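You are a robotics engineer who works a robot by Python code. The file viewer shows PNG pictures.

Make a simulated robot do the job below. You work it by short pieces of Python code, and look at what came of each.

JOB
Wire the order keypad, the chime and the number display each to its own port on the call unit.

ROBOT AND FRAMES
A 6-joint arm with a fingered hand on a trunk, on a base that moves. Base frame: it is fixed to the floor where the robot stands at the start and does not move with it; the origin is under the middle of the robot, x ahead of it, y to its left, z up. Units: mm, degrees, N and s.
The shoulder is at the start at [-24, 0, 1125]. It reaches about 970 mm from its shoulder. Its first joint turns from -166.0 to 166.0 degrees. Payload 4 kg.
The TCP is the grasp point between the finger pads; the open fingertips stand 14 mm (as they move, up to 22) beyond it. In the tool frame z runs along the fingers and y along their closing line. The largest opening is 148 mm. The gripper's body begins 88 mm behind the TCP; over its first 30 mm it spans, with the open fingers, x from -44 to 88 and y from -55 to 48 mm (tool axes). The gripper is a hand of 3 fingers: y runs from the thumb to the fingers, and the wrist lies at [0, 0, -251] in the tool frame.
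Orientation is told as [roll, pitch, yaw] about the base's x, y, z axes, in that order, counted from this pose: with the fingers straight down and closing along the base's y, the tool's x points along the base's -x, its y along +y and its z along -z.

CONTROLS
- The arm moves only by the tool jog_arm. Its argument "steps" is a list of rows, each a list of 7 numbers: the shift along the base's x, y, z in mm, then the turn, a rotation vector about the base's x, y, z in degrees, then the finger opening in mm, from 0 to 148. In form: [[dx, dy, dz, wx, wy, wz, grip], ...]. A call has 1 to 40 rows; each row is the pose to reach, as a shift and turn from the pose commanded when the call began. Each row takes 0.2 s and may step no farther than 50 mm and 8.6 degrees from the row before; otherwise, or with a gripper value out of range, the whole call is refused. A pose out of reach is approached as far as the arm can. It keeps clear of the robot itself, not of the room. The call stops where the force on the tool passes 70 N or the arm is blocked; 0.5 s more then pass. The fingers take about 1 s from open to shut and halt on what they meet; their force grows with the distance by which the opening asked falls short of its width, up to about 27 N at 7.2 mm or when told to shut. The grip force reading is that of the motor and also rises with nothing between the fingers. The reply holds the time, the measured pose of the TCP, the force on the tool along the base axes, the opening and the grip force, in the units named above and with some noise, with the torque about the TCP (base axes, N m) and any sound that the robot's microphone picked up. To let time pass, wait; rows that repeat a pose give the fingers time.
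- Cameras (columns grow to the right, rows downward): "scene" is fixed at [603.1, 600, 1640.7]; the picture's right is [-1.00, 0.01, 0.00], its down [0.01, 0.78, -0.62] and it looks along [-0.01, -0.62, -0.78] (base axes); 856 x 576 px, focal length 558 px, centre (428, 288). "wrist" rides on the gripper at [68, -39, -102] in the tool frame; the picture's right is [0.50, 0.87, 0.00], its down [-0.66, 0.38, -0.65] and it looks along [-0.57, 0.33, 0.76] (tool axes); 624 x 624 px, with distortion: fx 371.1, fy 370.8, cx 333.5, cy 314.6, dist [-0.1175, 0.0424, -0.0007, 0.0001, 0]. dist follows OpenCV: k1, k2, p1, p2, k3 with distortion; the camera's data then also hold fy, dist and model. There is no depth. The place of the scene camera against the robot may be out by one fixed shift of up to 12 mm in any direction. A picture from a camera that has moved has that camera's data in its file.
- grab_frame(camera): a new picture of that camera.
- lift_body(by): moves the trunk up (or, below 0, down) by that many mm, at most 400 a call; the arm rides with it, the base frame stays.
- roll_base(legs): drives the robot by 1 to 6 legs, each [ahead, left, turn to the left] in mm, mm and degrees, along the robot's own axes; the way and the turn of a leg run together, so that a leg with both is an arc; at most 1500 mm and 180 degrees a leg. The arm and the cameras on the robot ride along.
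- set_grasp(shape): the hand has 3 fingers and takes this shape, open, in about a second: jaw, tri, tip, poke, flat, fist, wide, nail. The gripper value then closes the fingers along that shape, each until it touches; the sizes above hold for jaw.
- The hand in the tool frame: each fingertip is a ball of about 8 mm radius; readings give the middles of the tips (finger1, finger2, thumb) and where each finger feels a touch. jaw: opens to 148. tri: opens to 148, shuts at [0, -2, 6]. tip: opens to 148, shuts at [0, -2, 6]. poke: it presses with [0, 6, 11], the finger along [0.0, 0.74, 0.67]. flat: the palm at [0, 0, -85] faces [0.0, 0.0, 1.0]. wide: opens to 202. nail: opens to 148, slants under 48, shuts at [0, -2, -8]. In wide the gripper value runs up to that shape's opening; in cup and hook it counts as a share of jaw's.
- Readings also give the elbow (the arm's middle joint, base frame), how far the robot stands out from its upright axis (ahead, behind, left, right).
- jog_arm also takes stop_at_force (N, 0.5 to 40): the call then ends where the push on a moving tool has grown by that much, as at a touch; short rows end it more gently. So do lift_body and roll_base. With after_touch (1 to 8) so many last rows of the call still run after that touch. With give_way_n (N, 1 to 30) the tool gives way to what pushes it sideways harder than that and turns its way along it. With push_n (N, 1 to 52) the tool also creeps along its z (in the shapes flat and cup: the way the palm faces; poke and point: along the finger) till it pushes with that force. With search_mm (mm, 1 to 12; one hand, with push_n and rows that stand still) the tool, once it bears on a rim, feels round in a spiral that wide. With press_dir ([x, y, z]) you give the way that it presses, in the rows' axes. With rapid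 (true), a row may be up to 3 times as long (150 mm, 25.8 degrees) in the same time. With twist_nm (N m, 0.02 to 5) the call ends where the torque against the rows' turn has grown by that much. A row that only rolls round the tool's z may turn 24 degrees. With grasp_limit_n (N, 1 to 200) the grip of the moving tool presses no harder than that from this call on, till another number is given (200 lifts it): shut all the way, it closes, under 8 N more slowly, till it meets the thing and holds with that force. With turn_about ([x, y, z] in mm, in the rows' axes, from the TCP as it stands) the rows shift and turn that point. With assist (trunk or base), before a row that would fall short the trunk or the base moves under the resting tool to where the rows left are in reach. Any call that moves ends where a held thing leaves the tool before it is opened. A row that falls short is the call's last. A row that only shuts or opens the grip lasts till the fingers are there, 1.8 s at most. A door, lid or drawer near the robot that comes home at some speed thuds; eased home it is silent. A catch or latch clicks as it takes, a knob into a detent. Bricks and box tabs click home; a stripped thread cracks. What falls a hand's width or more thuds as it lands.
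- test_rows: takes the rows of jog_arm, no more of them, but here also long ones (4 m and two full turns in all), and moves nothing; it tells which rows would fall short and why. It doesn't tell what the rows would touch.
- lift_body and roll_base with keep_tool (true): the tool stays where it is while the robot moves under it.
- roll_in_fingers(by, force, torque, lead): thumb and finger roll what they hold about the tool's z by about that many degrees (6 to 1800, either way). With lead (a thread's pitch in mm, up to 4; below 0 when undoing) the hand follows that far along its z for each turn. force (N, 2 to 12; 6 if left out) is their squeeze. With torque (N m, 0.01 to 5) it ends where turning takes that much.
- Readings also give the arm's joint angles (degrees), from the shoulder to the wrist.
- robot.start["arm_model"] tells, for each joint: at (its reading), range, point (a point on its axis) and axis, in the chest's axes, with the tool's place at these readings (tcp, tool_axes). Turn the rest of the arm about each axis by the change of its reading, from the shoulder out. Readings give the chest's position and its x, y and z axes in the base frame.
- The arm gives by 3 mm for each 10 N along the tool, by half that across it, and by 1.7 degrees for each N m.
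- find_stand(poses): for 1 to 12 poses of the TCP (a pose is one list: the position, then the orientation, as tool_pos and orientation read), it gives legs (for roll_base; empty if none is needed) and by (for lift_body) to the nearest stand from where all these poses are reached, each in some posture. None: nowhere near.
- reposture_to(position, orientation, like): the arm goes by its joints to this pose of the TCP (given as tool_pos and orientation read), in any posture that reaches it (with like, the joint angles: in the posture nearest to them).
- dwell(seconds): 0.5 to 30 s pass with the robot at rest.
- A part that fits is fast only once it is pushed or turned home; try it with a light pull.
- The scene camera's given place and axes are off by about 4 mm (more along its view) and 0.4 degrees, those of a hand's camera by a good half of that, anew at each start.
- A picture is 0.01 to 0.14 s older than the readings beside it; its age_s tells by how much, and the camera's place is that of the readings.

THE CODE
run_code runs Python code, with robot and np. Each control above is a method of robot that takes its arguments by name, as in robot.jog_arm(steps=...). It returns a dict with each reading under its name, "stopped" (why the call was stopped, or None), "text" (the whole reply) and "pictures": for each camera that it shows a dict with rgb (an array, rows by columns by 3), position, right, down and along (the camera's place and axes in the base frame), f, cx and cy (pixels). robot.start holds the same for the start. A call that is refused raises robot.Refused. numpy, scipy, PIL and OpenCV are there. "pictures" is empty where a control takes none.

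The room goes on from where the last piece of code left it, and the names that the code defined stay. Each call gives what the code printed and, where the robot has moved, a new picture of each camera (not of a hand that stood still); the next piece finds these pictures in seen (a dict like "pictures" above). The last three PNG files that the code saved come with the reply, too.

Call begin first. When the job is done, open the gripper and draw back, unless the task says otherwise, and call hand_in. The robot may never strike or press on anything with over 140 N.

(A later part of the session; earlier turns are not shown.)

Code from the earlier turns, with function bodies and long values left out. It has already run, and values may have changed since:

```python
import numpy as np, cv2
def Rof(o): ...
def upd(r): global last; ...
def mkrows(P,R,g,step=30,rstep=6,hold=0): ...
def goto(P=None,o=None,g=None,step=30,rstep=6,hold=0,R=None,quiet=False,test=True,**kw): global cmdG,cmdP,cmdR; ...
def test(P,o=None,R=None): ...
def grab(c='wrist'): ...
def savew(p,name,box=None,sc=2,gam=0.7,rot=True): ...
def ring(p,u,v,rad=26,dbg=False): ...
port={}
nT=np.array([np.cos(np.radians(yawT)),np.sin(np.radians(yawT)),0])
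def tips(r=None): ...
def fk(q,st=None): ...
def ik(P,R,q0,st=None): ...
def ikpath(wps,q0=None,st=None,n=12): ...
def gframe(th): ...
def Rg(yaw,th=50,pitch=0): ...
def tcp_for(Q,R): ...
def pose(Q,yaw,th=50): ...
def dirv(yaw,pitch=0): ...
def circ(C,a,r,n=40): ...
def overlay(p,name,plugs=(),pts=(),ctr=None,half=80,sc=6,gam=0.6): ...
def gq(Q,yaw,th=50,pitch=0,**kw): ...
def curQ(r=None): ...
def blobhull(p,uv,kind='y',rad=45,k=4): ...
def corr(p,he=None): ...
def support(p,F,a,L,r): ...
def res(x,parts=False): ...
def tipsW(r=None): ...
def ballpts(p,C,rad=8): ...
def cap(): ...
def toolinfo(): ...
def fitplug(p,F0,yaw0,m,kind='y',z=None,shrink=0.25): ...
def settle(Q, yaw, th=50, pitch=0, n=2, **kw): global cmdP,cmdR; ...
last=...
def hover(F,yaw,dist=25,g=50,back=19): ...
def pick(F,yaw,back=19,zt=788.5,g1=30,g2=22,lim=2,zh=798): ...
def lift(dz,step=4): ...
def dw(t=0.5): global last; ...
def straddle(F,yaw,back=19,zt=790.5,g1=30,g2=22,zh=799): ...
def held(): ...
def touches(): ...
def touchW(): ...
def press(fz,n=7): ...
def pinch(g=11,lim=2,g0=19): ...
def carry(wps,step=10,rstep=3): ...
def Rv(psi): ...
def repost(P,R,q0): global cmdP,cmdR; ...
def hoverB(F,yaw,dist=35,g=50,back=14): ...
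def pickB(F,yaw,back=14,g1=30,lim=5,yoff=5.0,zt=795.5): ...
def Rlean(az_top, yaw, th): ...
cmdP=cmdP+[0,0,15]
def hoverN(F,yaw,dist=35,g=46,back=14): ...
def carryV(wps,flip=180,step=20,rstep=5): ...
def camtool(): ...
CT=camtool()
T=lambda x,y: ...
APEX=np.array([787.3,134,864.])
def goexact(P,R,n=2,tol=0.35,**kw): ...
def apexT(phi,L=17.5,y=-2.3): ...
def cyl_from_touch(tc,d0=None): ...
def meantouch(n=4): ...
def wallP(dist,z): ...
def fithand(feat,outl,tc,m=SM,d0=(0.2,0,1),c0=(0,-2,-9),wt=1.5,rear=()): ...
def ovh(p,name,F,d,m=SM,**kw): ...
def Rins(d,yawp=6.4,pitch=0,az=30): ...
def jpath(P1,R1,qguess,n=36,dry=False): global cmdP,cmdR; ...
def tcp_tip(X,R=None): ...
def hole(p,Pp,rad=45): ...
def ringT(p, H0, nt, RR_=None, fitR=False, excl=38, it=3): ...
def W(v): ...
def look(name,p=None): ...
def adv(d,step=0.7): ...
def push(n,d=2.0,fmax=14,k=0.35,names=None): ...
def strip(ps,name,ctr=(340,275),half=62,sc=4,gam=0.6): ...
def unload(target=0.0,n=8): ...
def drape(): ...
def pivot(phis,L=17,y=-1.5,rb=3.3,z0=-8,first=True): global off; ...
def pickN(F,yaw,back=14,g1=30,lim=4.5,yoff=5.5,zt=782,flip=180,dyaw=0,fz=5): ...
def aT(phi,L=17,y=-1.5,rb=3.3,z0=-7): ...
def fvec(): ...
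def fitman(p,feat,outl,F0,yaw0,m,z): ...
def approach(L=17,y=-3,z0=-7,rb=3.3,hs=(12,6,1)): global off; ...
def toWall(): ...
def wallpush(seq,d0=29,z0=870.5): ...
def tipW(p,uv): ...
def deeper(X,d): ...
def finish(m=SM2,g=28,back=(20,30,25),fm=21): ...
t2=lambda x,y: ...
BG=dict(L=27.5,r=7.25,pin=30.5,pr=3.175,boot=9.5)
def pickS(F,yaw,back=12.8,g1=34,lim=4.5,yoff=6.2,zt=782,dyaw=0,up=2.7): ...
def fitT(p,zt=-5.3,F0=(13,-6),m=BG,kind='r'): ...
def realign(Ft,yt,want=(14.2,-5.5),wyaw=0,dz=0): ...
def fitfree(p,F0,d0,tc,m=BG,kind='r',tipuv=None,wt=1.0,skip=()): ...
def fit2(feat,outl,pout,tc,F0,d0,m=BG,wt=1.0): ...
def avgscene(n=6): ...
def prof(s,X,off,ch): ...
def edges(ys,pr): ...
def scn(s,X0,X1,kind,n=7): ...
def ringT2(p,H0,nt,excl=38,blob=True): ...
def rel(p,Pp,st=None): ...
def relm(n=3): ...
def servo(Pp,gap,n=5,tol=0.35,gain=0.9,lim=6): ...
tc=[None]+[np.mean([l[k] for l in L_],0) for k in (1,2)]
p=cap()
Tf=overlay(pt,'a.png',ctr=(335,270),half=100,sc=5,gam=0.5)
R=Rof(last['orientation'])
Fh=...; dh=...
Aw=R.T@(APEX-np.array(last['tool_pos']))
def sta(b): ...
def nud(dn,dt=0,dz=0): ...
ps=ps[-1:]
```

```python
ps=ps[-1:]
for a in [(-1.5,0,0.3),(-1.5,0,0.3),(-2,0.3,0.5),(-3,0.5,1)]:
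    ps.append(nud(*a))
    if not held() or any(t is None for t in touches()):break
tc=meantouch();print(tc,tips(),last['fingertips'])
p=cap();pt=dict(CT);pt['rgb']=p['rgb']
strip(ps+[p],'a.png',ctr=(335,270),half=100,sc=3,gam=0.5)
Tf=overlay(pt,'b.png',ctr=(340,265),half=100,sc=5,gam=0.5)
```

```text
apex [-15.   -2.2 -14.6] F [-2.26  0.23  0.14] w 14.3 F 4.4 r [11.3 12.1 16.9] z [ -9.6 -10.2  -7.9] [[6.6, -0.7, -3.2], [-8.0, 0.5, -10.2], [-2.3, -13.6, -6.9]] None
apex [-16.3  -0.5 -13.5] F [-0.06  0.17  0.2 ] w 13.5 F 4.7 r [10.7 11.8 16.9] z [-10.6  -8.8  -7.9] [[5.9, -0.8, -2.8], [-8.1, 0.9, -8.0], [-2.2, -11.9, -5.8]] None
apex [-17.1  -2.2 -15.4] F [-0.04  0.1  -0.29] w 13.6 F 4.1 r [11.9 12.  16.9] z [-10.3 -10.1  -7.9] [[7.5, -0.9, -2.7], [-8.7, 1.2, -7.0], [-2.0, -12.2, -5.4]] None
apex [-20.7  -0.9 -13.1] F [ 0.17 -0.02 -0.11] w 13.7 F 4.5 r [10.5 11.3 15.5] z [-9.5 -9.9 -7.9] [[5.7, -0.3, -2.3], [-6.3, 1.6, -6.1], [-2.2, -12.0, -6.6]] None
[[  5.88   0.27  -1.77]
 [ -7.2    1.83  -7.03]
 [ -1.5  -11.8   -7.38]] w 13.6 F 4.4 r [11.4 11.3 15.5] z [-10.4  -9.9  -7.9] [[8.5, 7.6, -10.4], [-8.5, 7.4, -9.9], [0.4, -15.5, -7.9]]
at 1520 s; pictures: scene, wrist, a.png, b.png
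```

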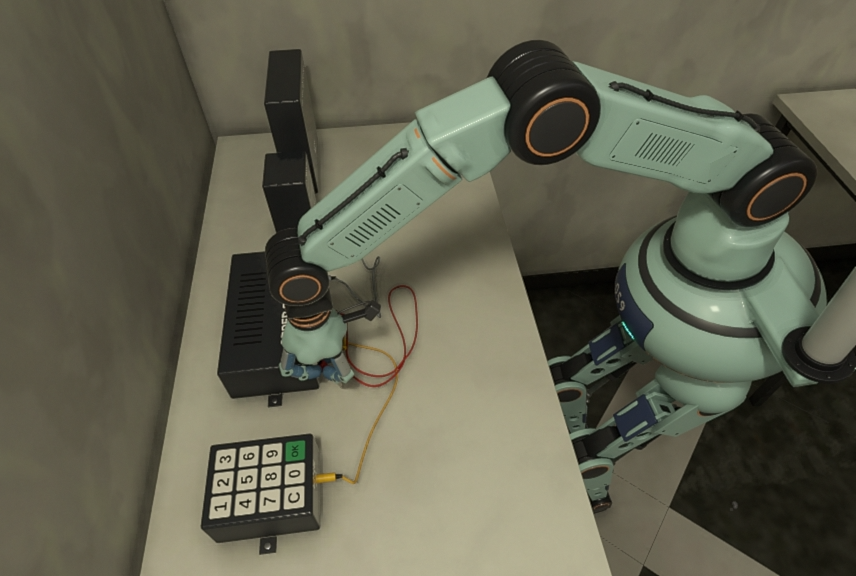

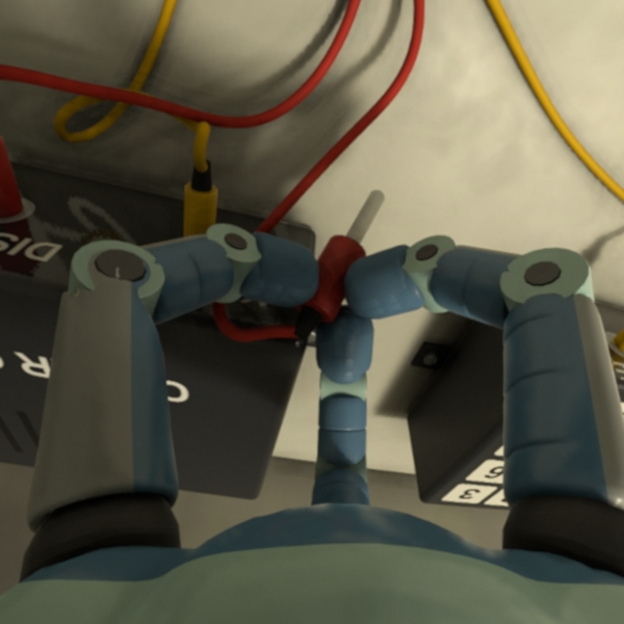

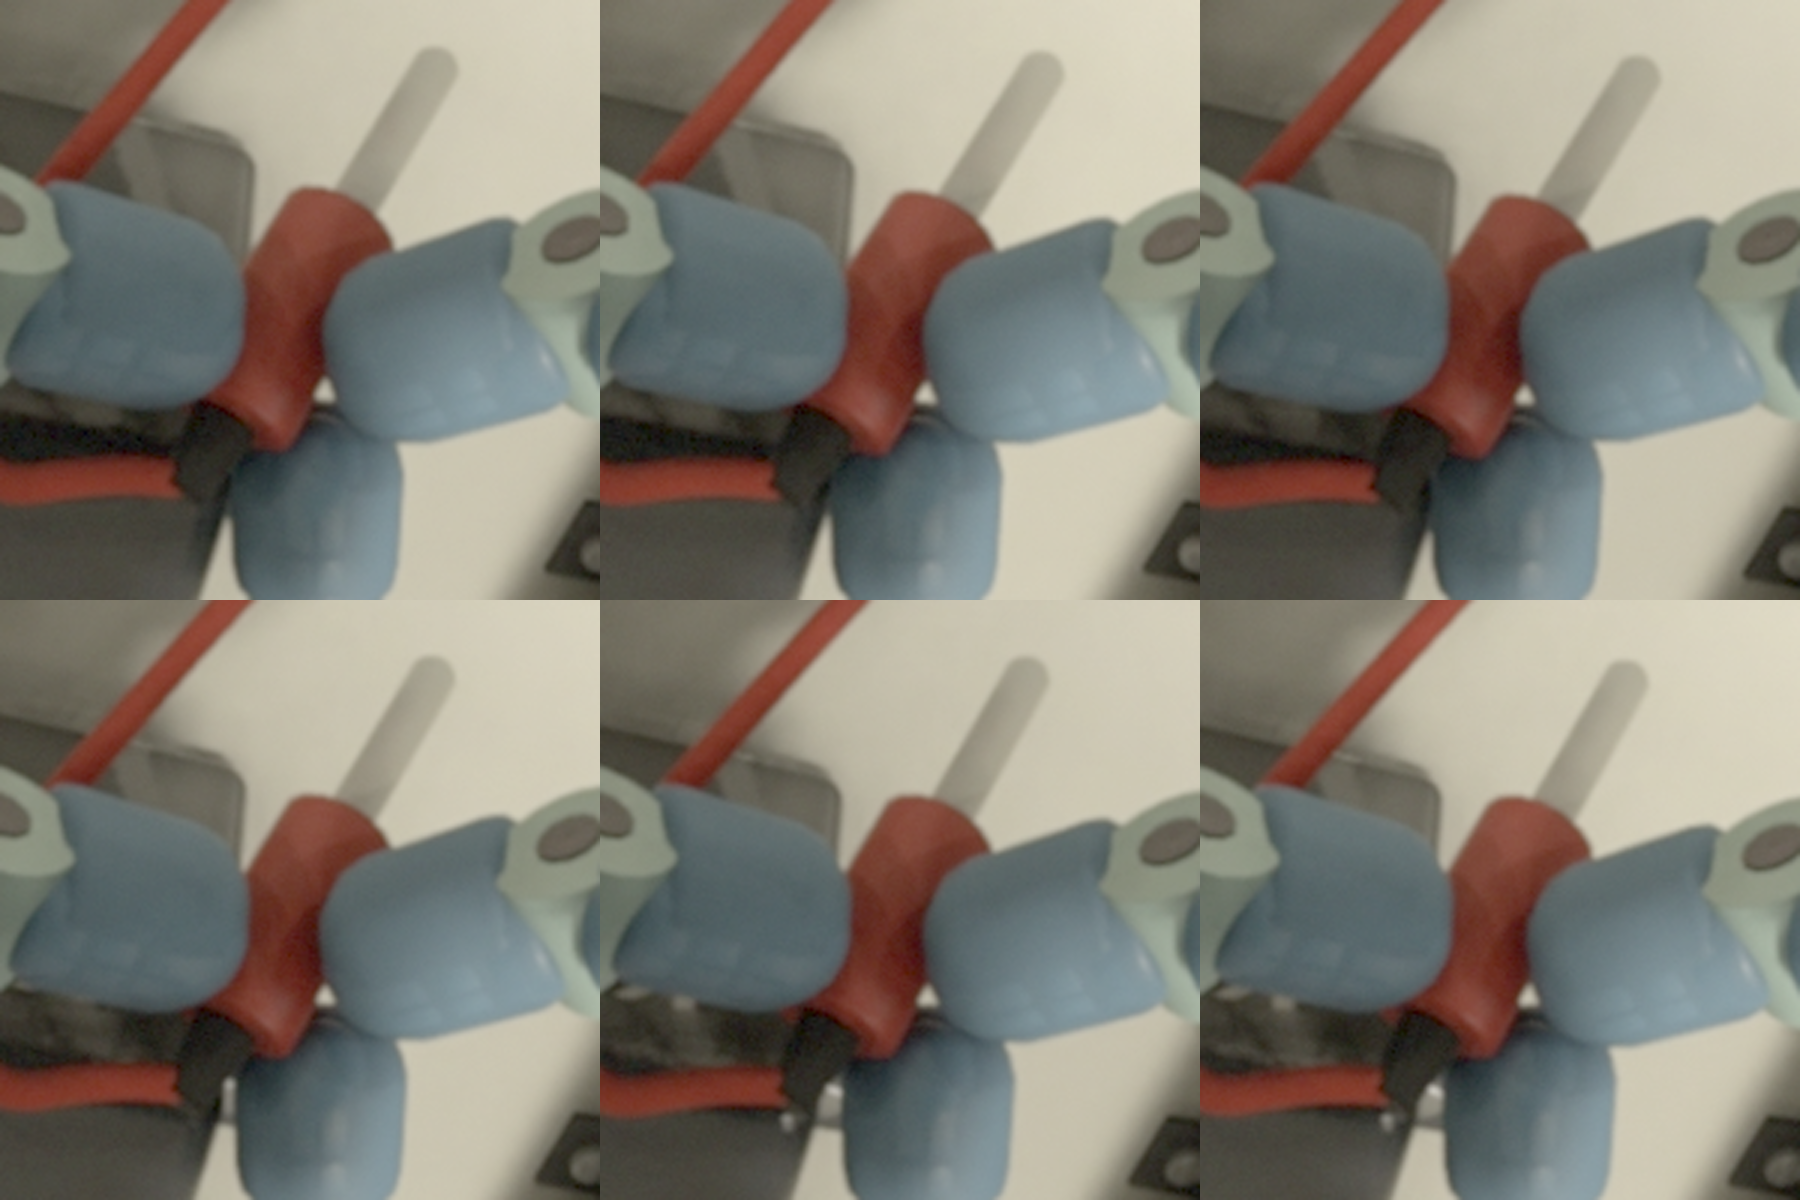

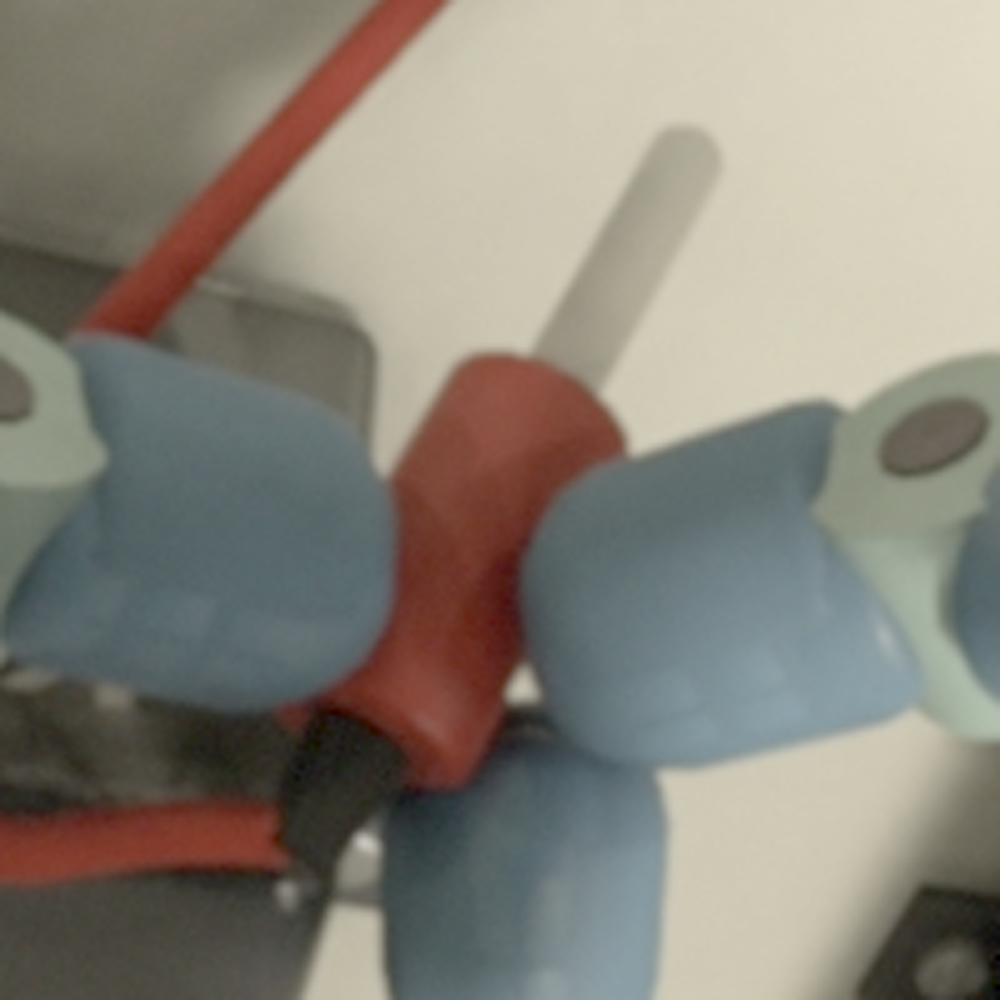

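```python
Fh,dh=fit2([(-27.4,Tf(683,162),1),(27.5,Tf(372,728),1),(37,Tf(305,855),0.3)],[Tf(*u) for u in [(455,368),(390,478),(495,352),(560,368),(610,410),(625,445),(277,715),(470,780),(503,712),(420,787)]],[Tf(*u) for u in [(650,150),(712,185),(590,255),(657,285),(537,345),(603,380)]],tc,np.array([8,-2,10.]),np.array([.55,0.1,.8]),wt=1.5)
print(Fh-dh*27.5,Fh-dh*37)
for b in last['fingertips']:print(sta(b))
ovh(p,'b.png',Fh,dh,BG,ctr=(340,265),half=100,sc=5,gam=0.5,pts=[Fh-dh*27.5,Fh-dh*37,*tc])
ps=[p]
for i in range(2):
    dw(4);ps.append(cap());print(tips(),touches())
strip(ps,'a.png',ctr=(345,265),half=85,sc=3.5,gam=0.5)
```

```text
F [ 7.84  0.57 13.52] tip [23.32  6.33 39.16] d [0.51 0.19 0.84] tilt 32.8 az 20 res [-0.8  1.4 -0.8  0.3 -0.2 -0.3 -0.4 -0.8 -0.4 -0.3 -0.7 -1.1  1.1  0.7  0.1 -1.  -1.8 -1.1 -2.  -1.6 -1.7 -2.5 -0.9 -1.2  1.6]
stations [13.9, 24.7, 24.6]
[-6.12 -4.62 -9.6 ] [-10.94  -6.42 -17.59]
(np.float64(18.4), array([10. , 10.5, -8.4]), np.float64(16.8))
(np.float64(26.7), array([-2.8, 11.9, -1. ]), np.float64(12.2))
(np.float64(24.8), array([  5.2, -11.4,  -0.6]), np.float64(12.5))
w 13.6 F 4.4 r [10.9 11.3 15.5] z [-10.4  -9.9  -7.9] [[7.0, -0.4, -2.5], [-6.9, 3.0, -7.3], [-1.9, -12.0, -6.6]]
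w 13.5 F 4.4 r [11.4 11.3 15.5] z [-9.8 -9.9 -7.9] [[6.8, 0.9, -2.0], [-7.9, 1.4, -7.3], [-1.9, -12.1, -7.6]]
at 1528 s; pictures: scene, wrist, b.png, a.png
```

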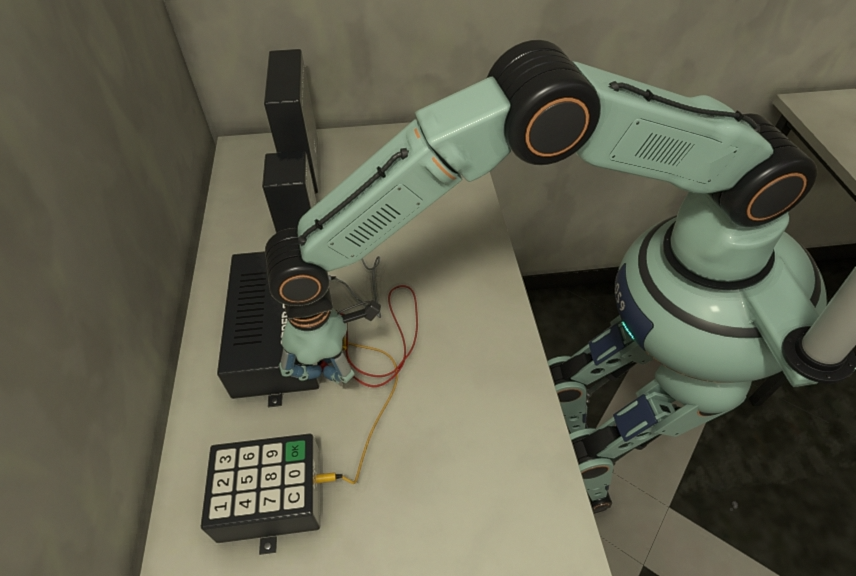

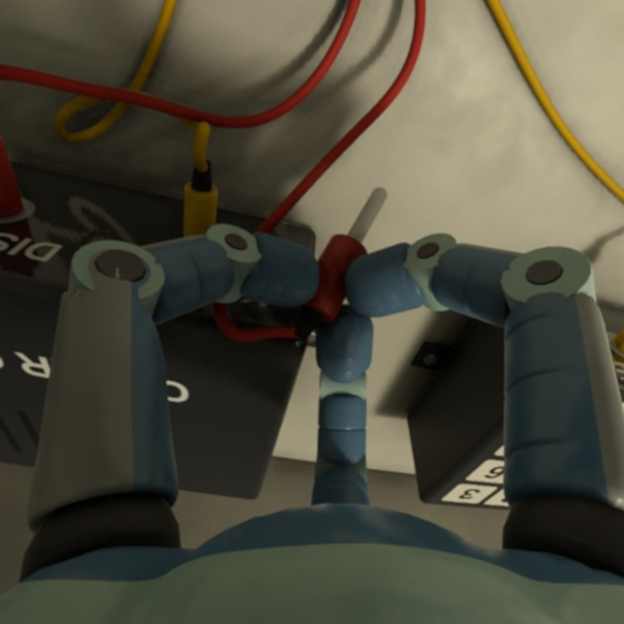

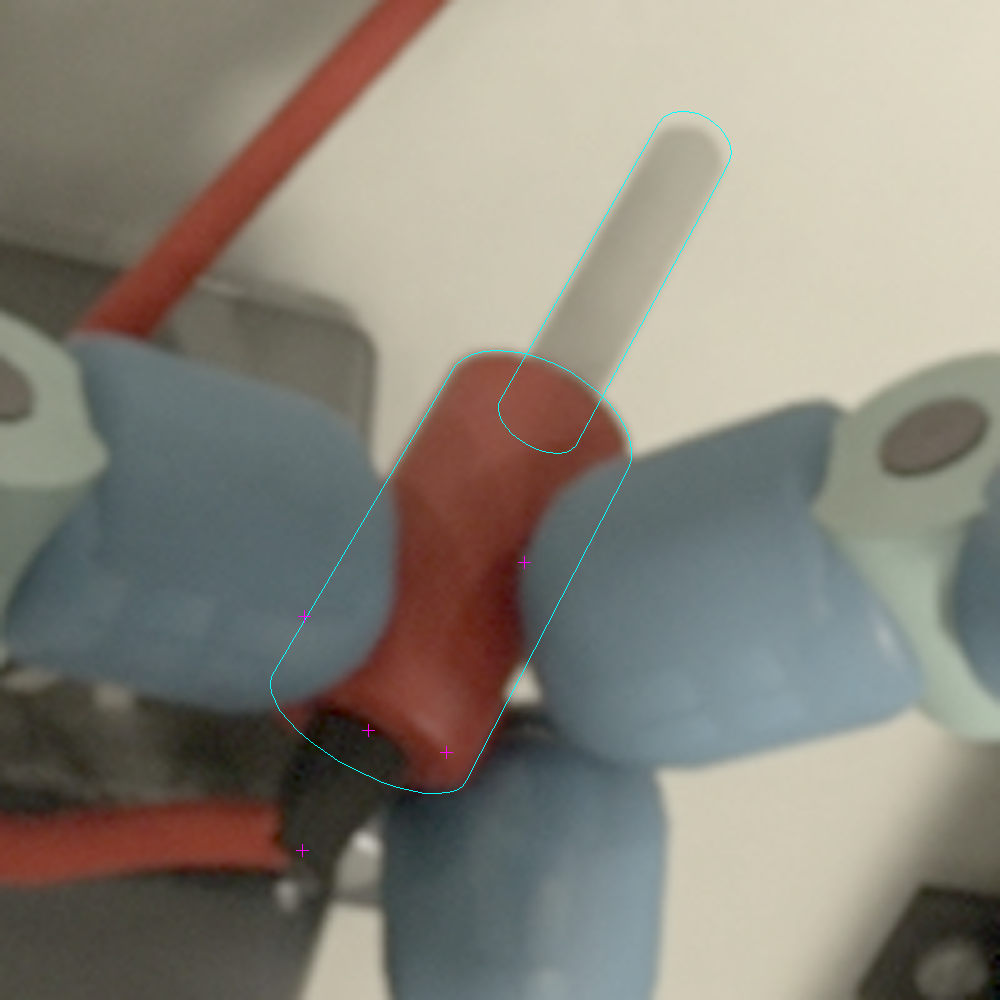

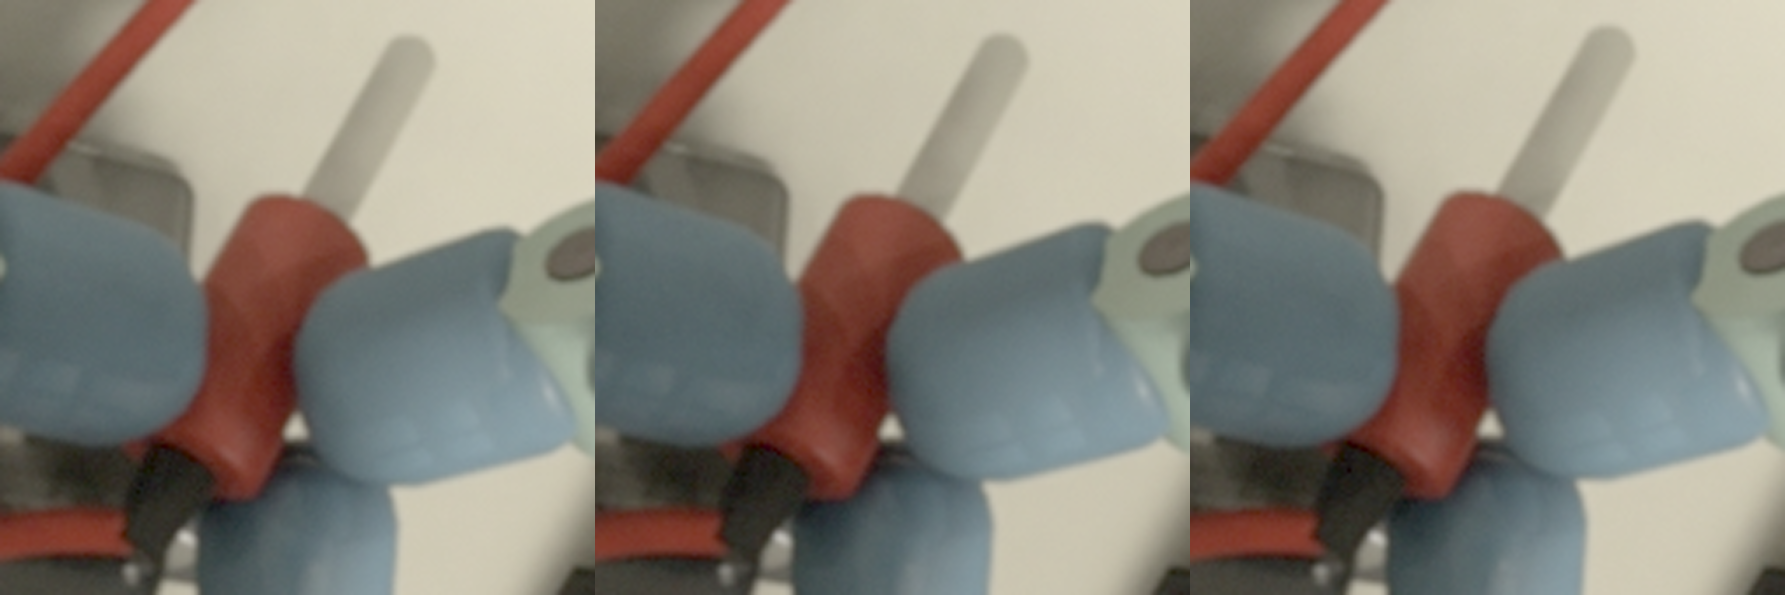

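```python
def chk():
    print(last['tool_pos'],last['joint angles'],tips(),touches(),last['stopped'],last['wrist_force']);return held() and not last['stopped']
ps=[]
goto(cmdP+W([-15,3,8]),step=3,hold=1,quiet=True);chk()
goto([730,135,880],step=6,hold=1,quiet=True);chk();ps.append(cap())
for psi,P_ in [(-60,[700,110,878]),(-110,[670,70,875]),(-154,[650,20,870])]:
    goto(P_,R=Rv(psi),rstep=4,step=8,hold=1,quiet=True);ps.append(cap())
    if not chk():break
strip(ps,'a.png',ctr=(345,265),half=85,sc=3.5,gam=0.5)
Pp=port['D'].copy();tipT=Fh+dh*30.5
for az in [0,10,20,30,40]:
    Ri=Rins(dh,az=az)
    for d_ in (30,-30):
        q,e=ik(tcp_tip(Pp-nT*d_,Ri),Ri,[45,65,0,80,-60,-60,110]);print(az,d_,np.round(q),round(e,2),Ri[:,2],'cam',Ri@(CT['position']-tipT))
```

```text
[752.5, 139.4, 860.0] [-8.1, 48.5, 0.0, 73.5, -1.4, 50.1, -66.5] w 13.7 F 5.1 r [11.5 11.3 15.5] z [-11.5  -9.9  -7.9] [None, [-6.8, 1.8, -7.2], [-2.9, -12.1, -6.9]] None [-0.4, 0.0, -1.0]
[727.9, 136.2, 878.2] [-8.3, 43.5, 0.0, 80.6, -1.5, 48.0, -66.1] w 13.8 F 4.6 r [10.9 11.3 15.5] z [-10.8  -9.9  -7.9] [None, [-7.6, 1.7, -7.3], [-2.1, -11.4, -7.4]] None [-0.2, 0.0, -0.1]
[698.0, 111.7, 877.3] [-6.7, 39.4, 0.0, 89.6, -1.3, 43.2, -16.4] w 13.2 F 4.1 r [11.8 11.3 15.5] z [-8.6 -9.9 -7.9] [[6.1, 0.1, -2.2], [-7.4, 1.9, -7.4], [-1.8, -12.0, -6.0]] None [0.1, 0.4, 0.2]
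[668.5, 70.3, 875.5] [-3.3, 35.5, 0.0, 98.4, -1.1, 38.6, 30.1] w 13.8 F 3.9 r [ 9.8 11.5 15.5] z [-10.8 -10.5  -7.9] [None, [-7.5, 1.2, -7.2], [-2.5, -11.7, -5.7]] None [-0.8, 0.7, 0.2]
[648.3, 21.3, 870.9] [2.2, 33.3, 0.0, 104.3, 0.7, 34.8, 67.3] w 13.8 F 4.6 r [11.1 12.1 15.5] z [-10.  -10.5  -7.9] [[6.1, 1.0, -3.6], [-7.2, 2.0, -7.0], [-2.1, -12.7, -6.9]] None [-0.3, 0.5, 0.0]
0 30 [  56.   84.    0.   35. -102.  -63.  164.] 0.0 [ 0.81  0.31 -0.5 ] cam [-106.81   -0.05  111.33]
0 -30 [  52.   94.    0.   12. -107.  -60.  179.] 12.4 [ 0.81  0.31 -0.5 ] cam [-106.81   -0.05  111.33]
10 30 [ 55.  76.   0.  49. -97. -54. 146.] 0.0 [ 0.82  0.21 -0.53] cam [-109.27   21.86  106.7 ]
10 -30 [  51.   87.    0.   24. -105.  -54.  164.] 0.0 [ 0.82  0.21 -0.53] cam [-109.27   21.86  106.7 ]
20 30 [ 54.  71.   0.  59. -88. -47. 127.] 0.0 [ 0.83  0.1  -0.54] cam [-111.63   42.9    97.48]
20 -30 [ 50.  78.   0.  43. -95. -44. 140.] 0.0 [ 0.83  0.1  -0.54] cam [-111.63   42.9    97.48]
30 30 [ 52.  68.   0.  67. -76. -42. 105.] 0.0 [ 0.85 -0.01 -0.53] cam [-113.73   61.62   84.09]
30 -30 [ 48.  74.   0.  53. -83. -38. 118.] 0.0 [ 0.85 -0.01 -0.53] cam [-113.73   61.62   84.09]
40 30 [ 51.  66.   0.  73. -61. -40.  83.] 0.0 [ 0.86 -0.12 -0.5 ] cam [-115.44   76.9    67.54]
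40 -30 [ 47.  71.   0.  61. -66. -34.  92.] 0.0 [ 0.86 -0.12 -0.5 ] cam [-115.44   76.9    67.54]
at 1541 s; pictures: scene, wrist, a.png
```

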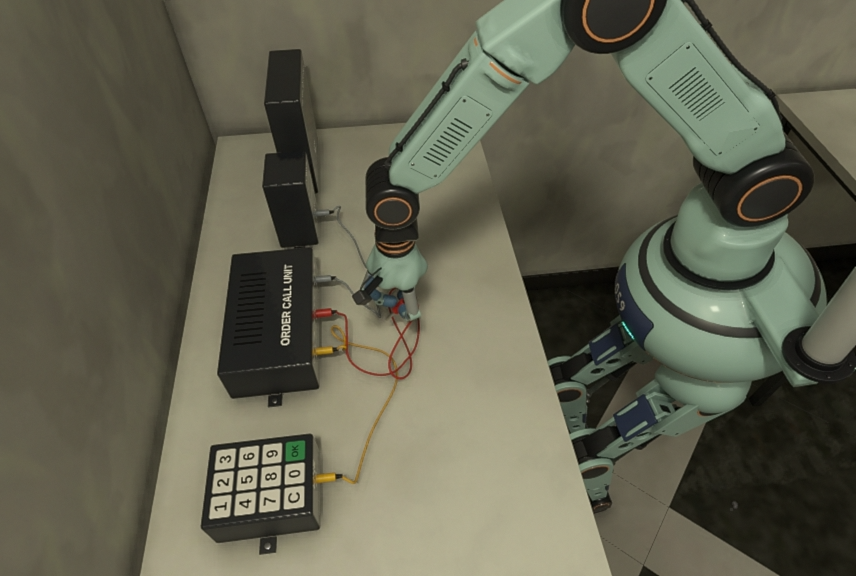

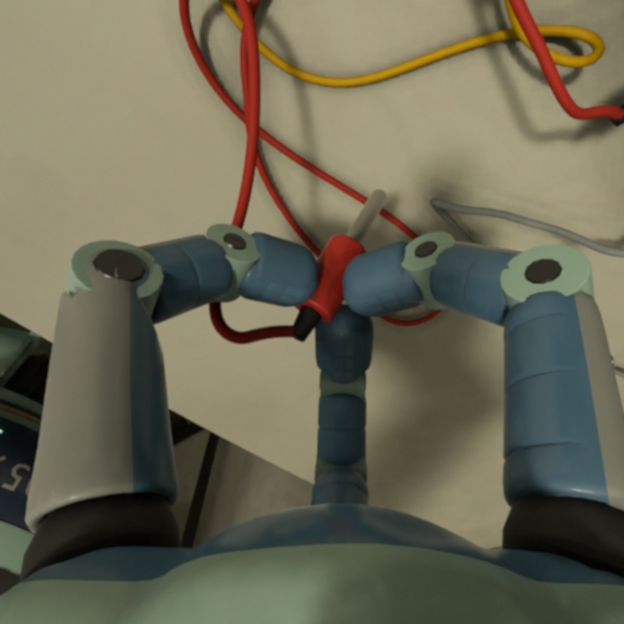

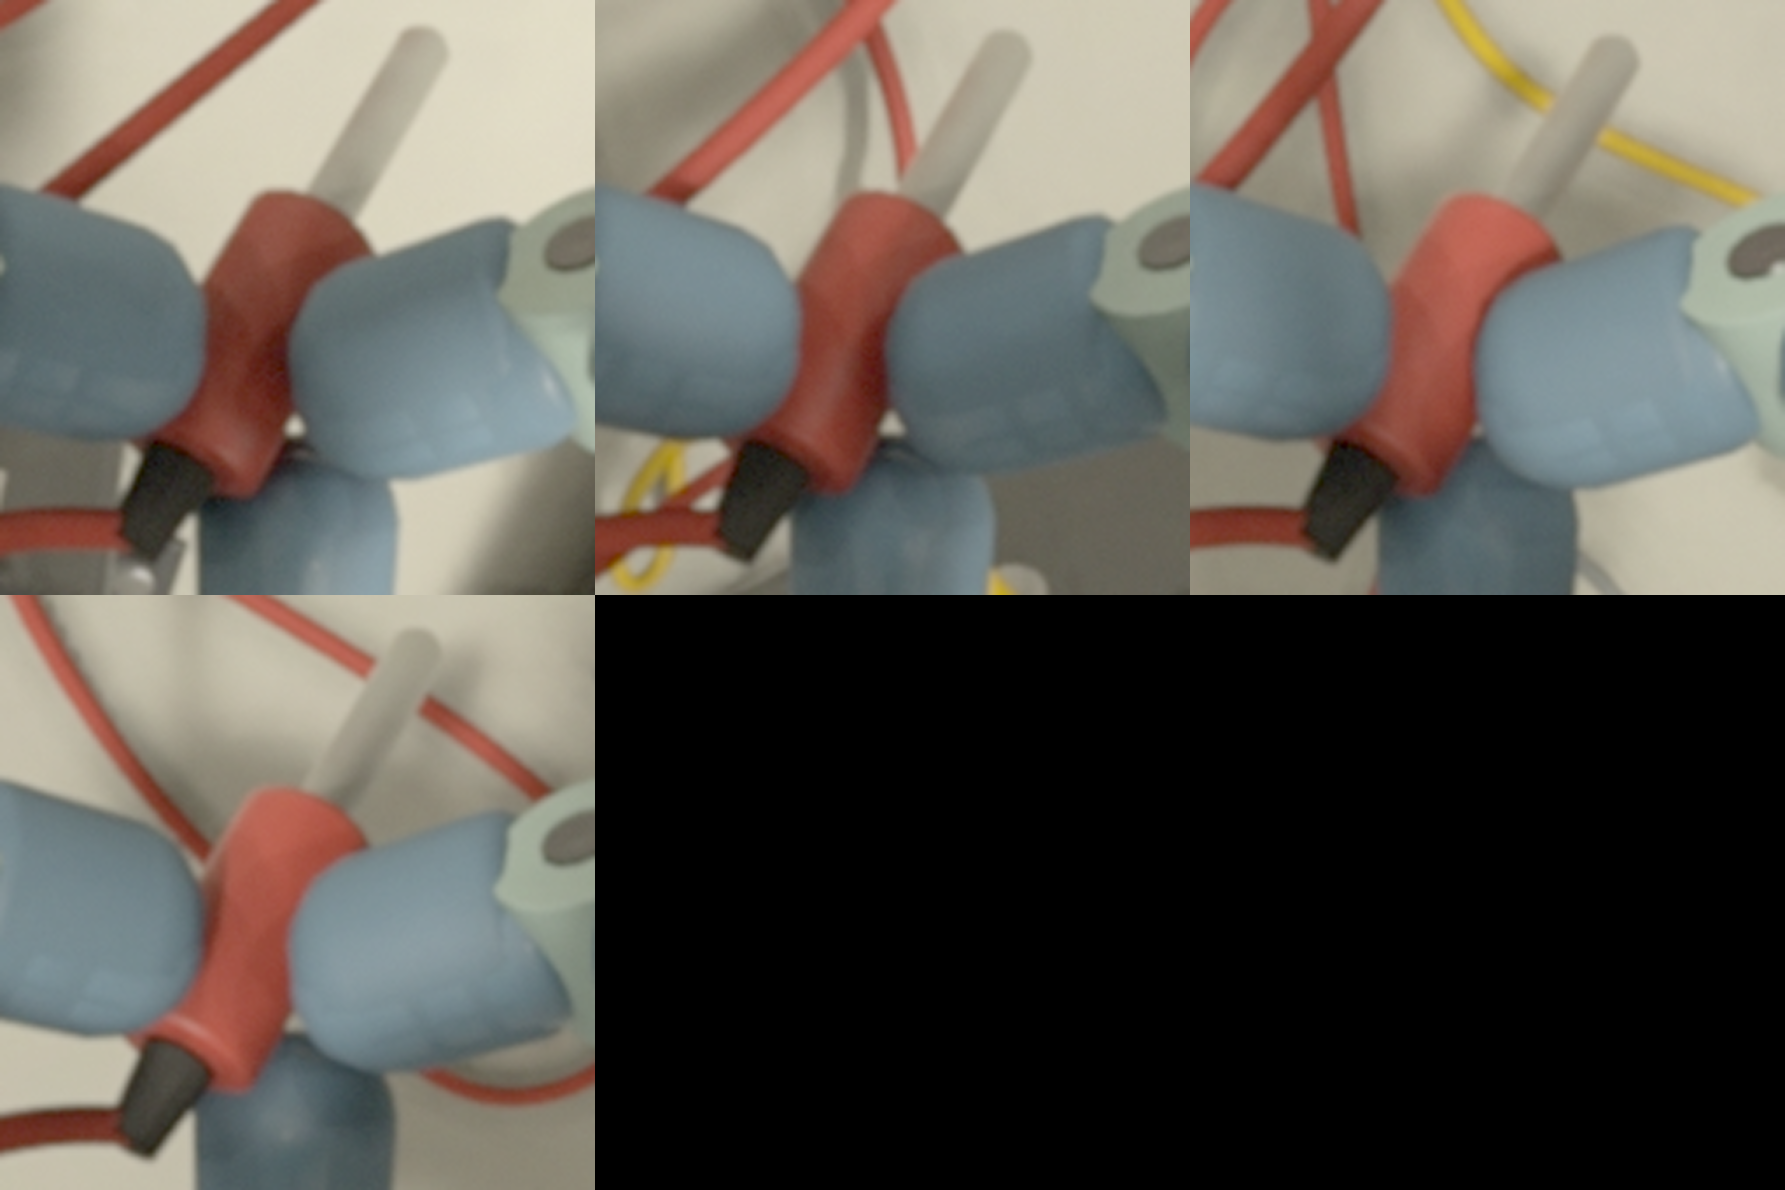

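```python
ps=[]
for P_ in [[635,-70,868],[630,-160,868],[635,-250,868]]:
    goto(P_,step=8,hold=2,quiet=True);ps.append(cap())
    if not chk() or np.linalg.norm(last['mean force'])>1.5:break
strip(ps,'a.png',ctr=(345,265),half=85,sc=3.5,gam=0.5)
```

```text
[633.0, -68.9, 867.6] [12.5, 32.7, 0.0, 107.0, 2.4, 33.0, 55.9] w 13.8 F 4.5 r [11.  12.1 15.5] z [-11.3 -10.5  -7.9] [[6.5, 0.3, -2.9], [-7.4, 2.2, -6.8], [-2.5, -12.5, -6.8]] None [-0.7, 0.2, -0.2]
[628.5, -159.2, 868.0] [22.9, 34.3, 0.0, 104.3, 4.6, 34.4, 43.8] w 13.3 F 4.6 r [11.4 12.1 15.5] z [-10.1 -10.5  -7.9] [[6.2, -0.2, -1.8], [-7.1, 1.7, -7.2], [-1.8, -11.5, -7.9]] None [-0.5, 0.6, 0.7]
[634.3, -249.7, 867.9] [31.9, 38.7, 0.0, 95.6, 5.8, 39.3, 34.1] w 13.7 F 4.2 r [11.3 12.1 15.5] z [-11.1 -10.5  -7.9] [[6.4, -1.1, -2.6], [-7.5, 2.0, -7.5], [-1.8, -12.2, -7.4]] None [0.2, -1.0, -0.2]
at 1550 s; pictures: scene, wrist, a.png
```

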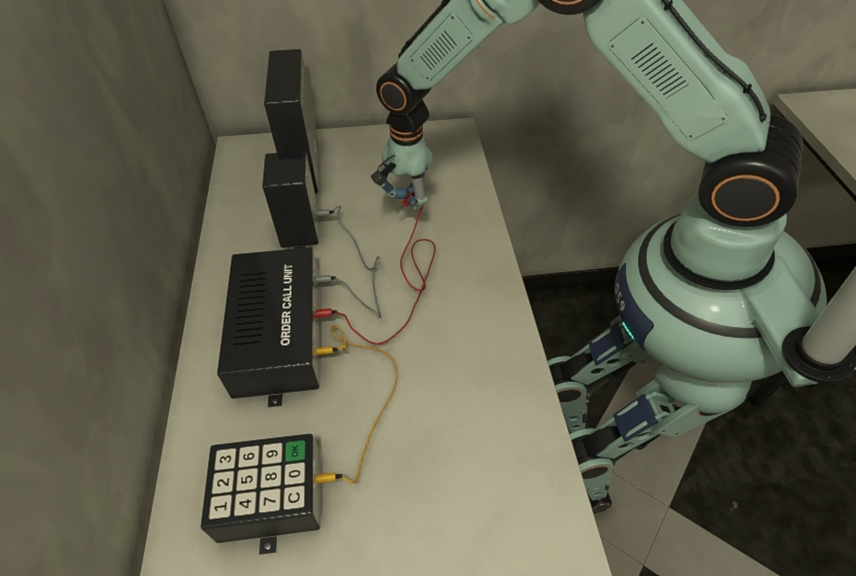

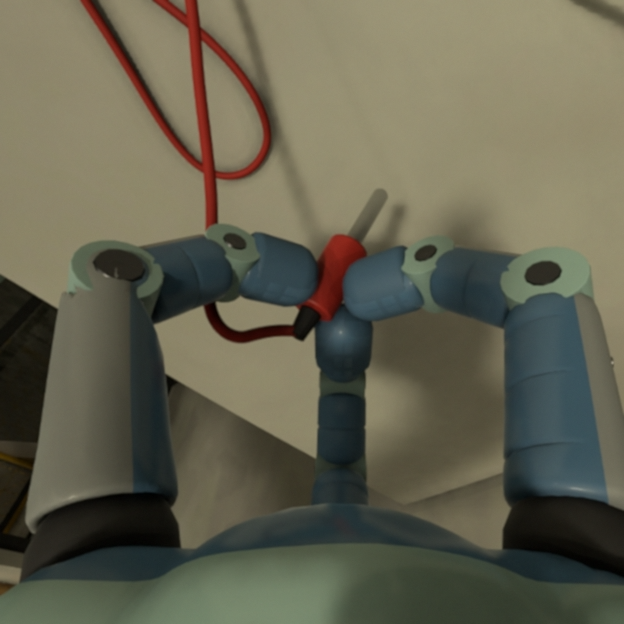

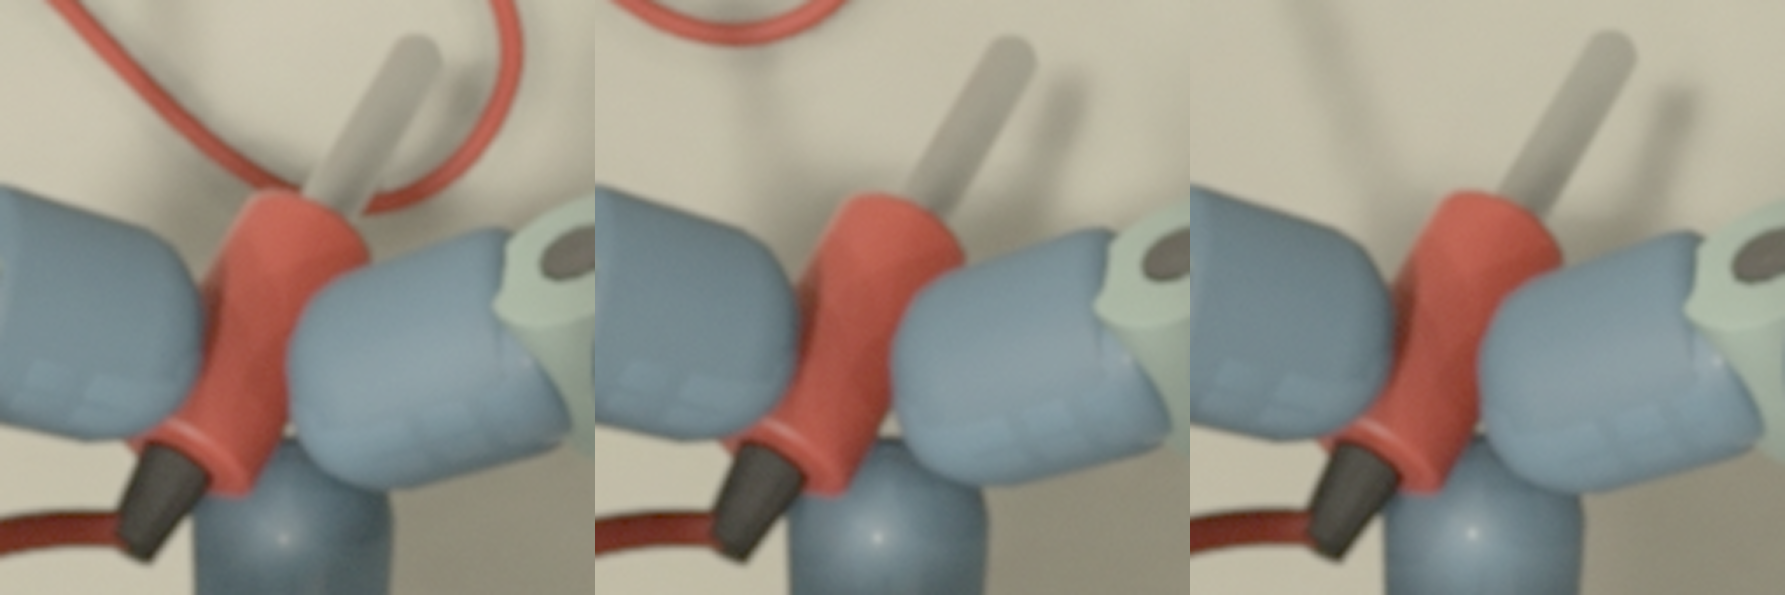

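```python
s=avgscene();overlay(s,'b.png',ctr=(400,280),half=80,sc=6,gam=0.8)
ps=[]
for P_ in [[645,-320,868],[655,-380,868]]:
    goto(P_,step=6,hold=2,quiet=True);ps.append(cap());print(last['mean force'])
    if not chk() or np.linalg.norm(last['mean force'])>1.2:break
strip(ps,'a.png',ctr=(345,265),half=85,sc=3.5,gam=0.5)
s=avgscene();overlay(s,'c.png',ctr=(390,250),half=100,sc=5,gam=0.8)
```

```text
[0.11, -0.14, -0.88]
[644.1, -318.8, 867.1] [37.7, 44.1, 0.0, 85.1, 6.1, 44.8, 28.5] w 13.3 F 5.2 r [ 9.5 12.1 15.5] z [-10.2 -10.5  -7.9] [[5.8, 0.2, -2.4], [-8.1, 2.6, -7.7], [-1.8, -11.9, -7.0]] None [0.0, 1.1, -1.1]
[-0.24, -0.37, -0.26]
[651.9, -378.2, 866.8] [42.1, 49.9, 0.0, 73.5, 6.1, 51.0, 24.6] w 13.3 F 3.9 r [ 9.5 12.1 15.5] z [-10.2 -10.5  -7.9] [None, [-8.0, 2.1, -7.4], [-2.0, -12.3, -6.8]] None [-0.5, -0.1, -0.2]
at 1555 s; pictures: scene, wrist, b.png, a.png, c.png
```

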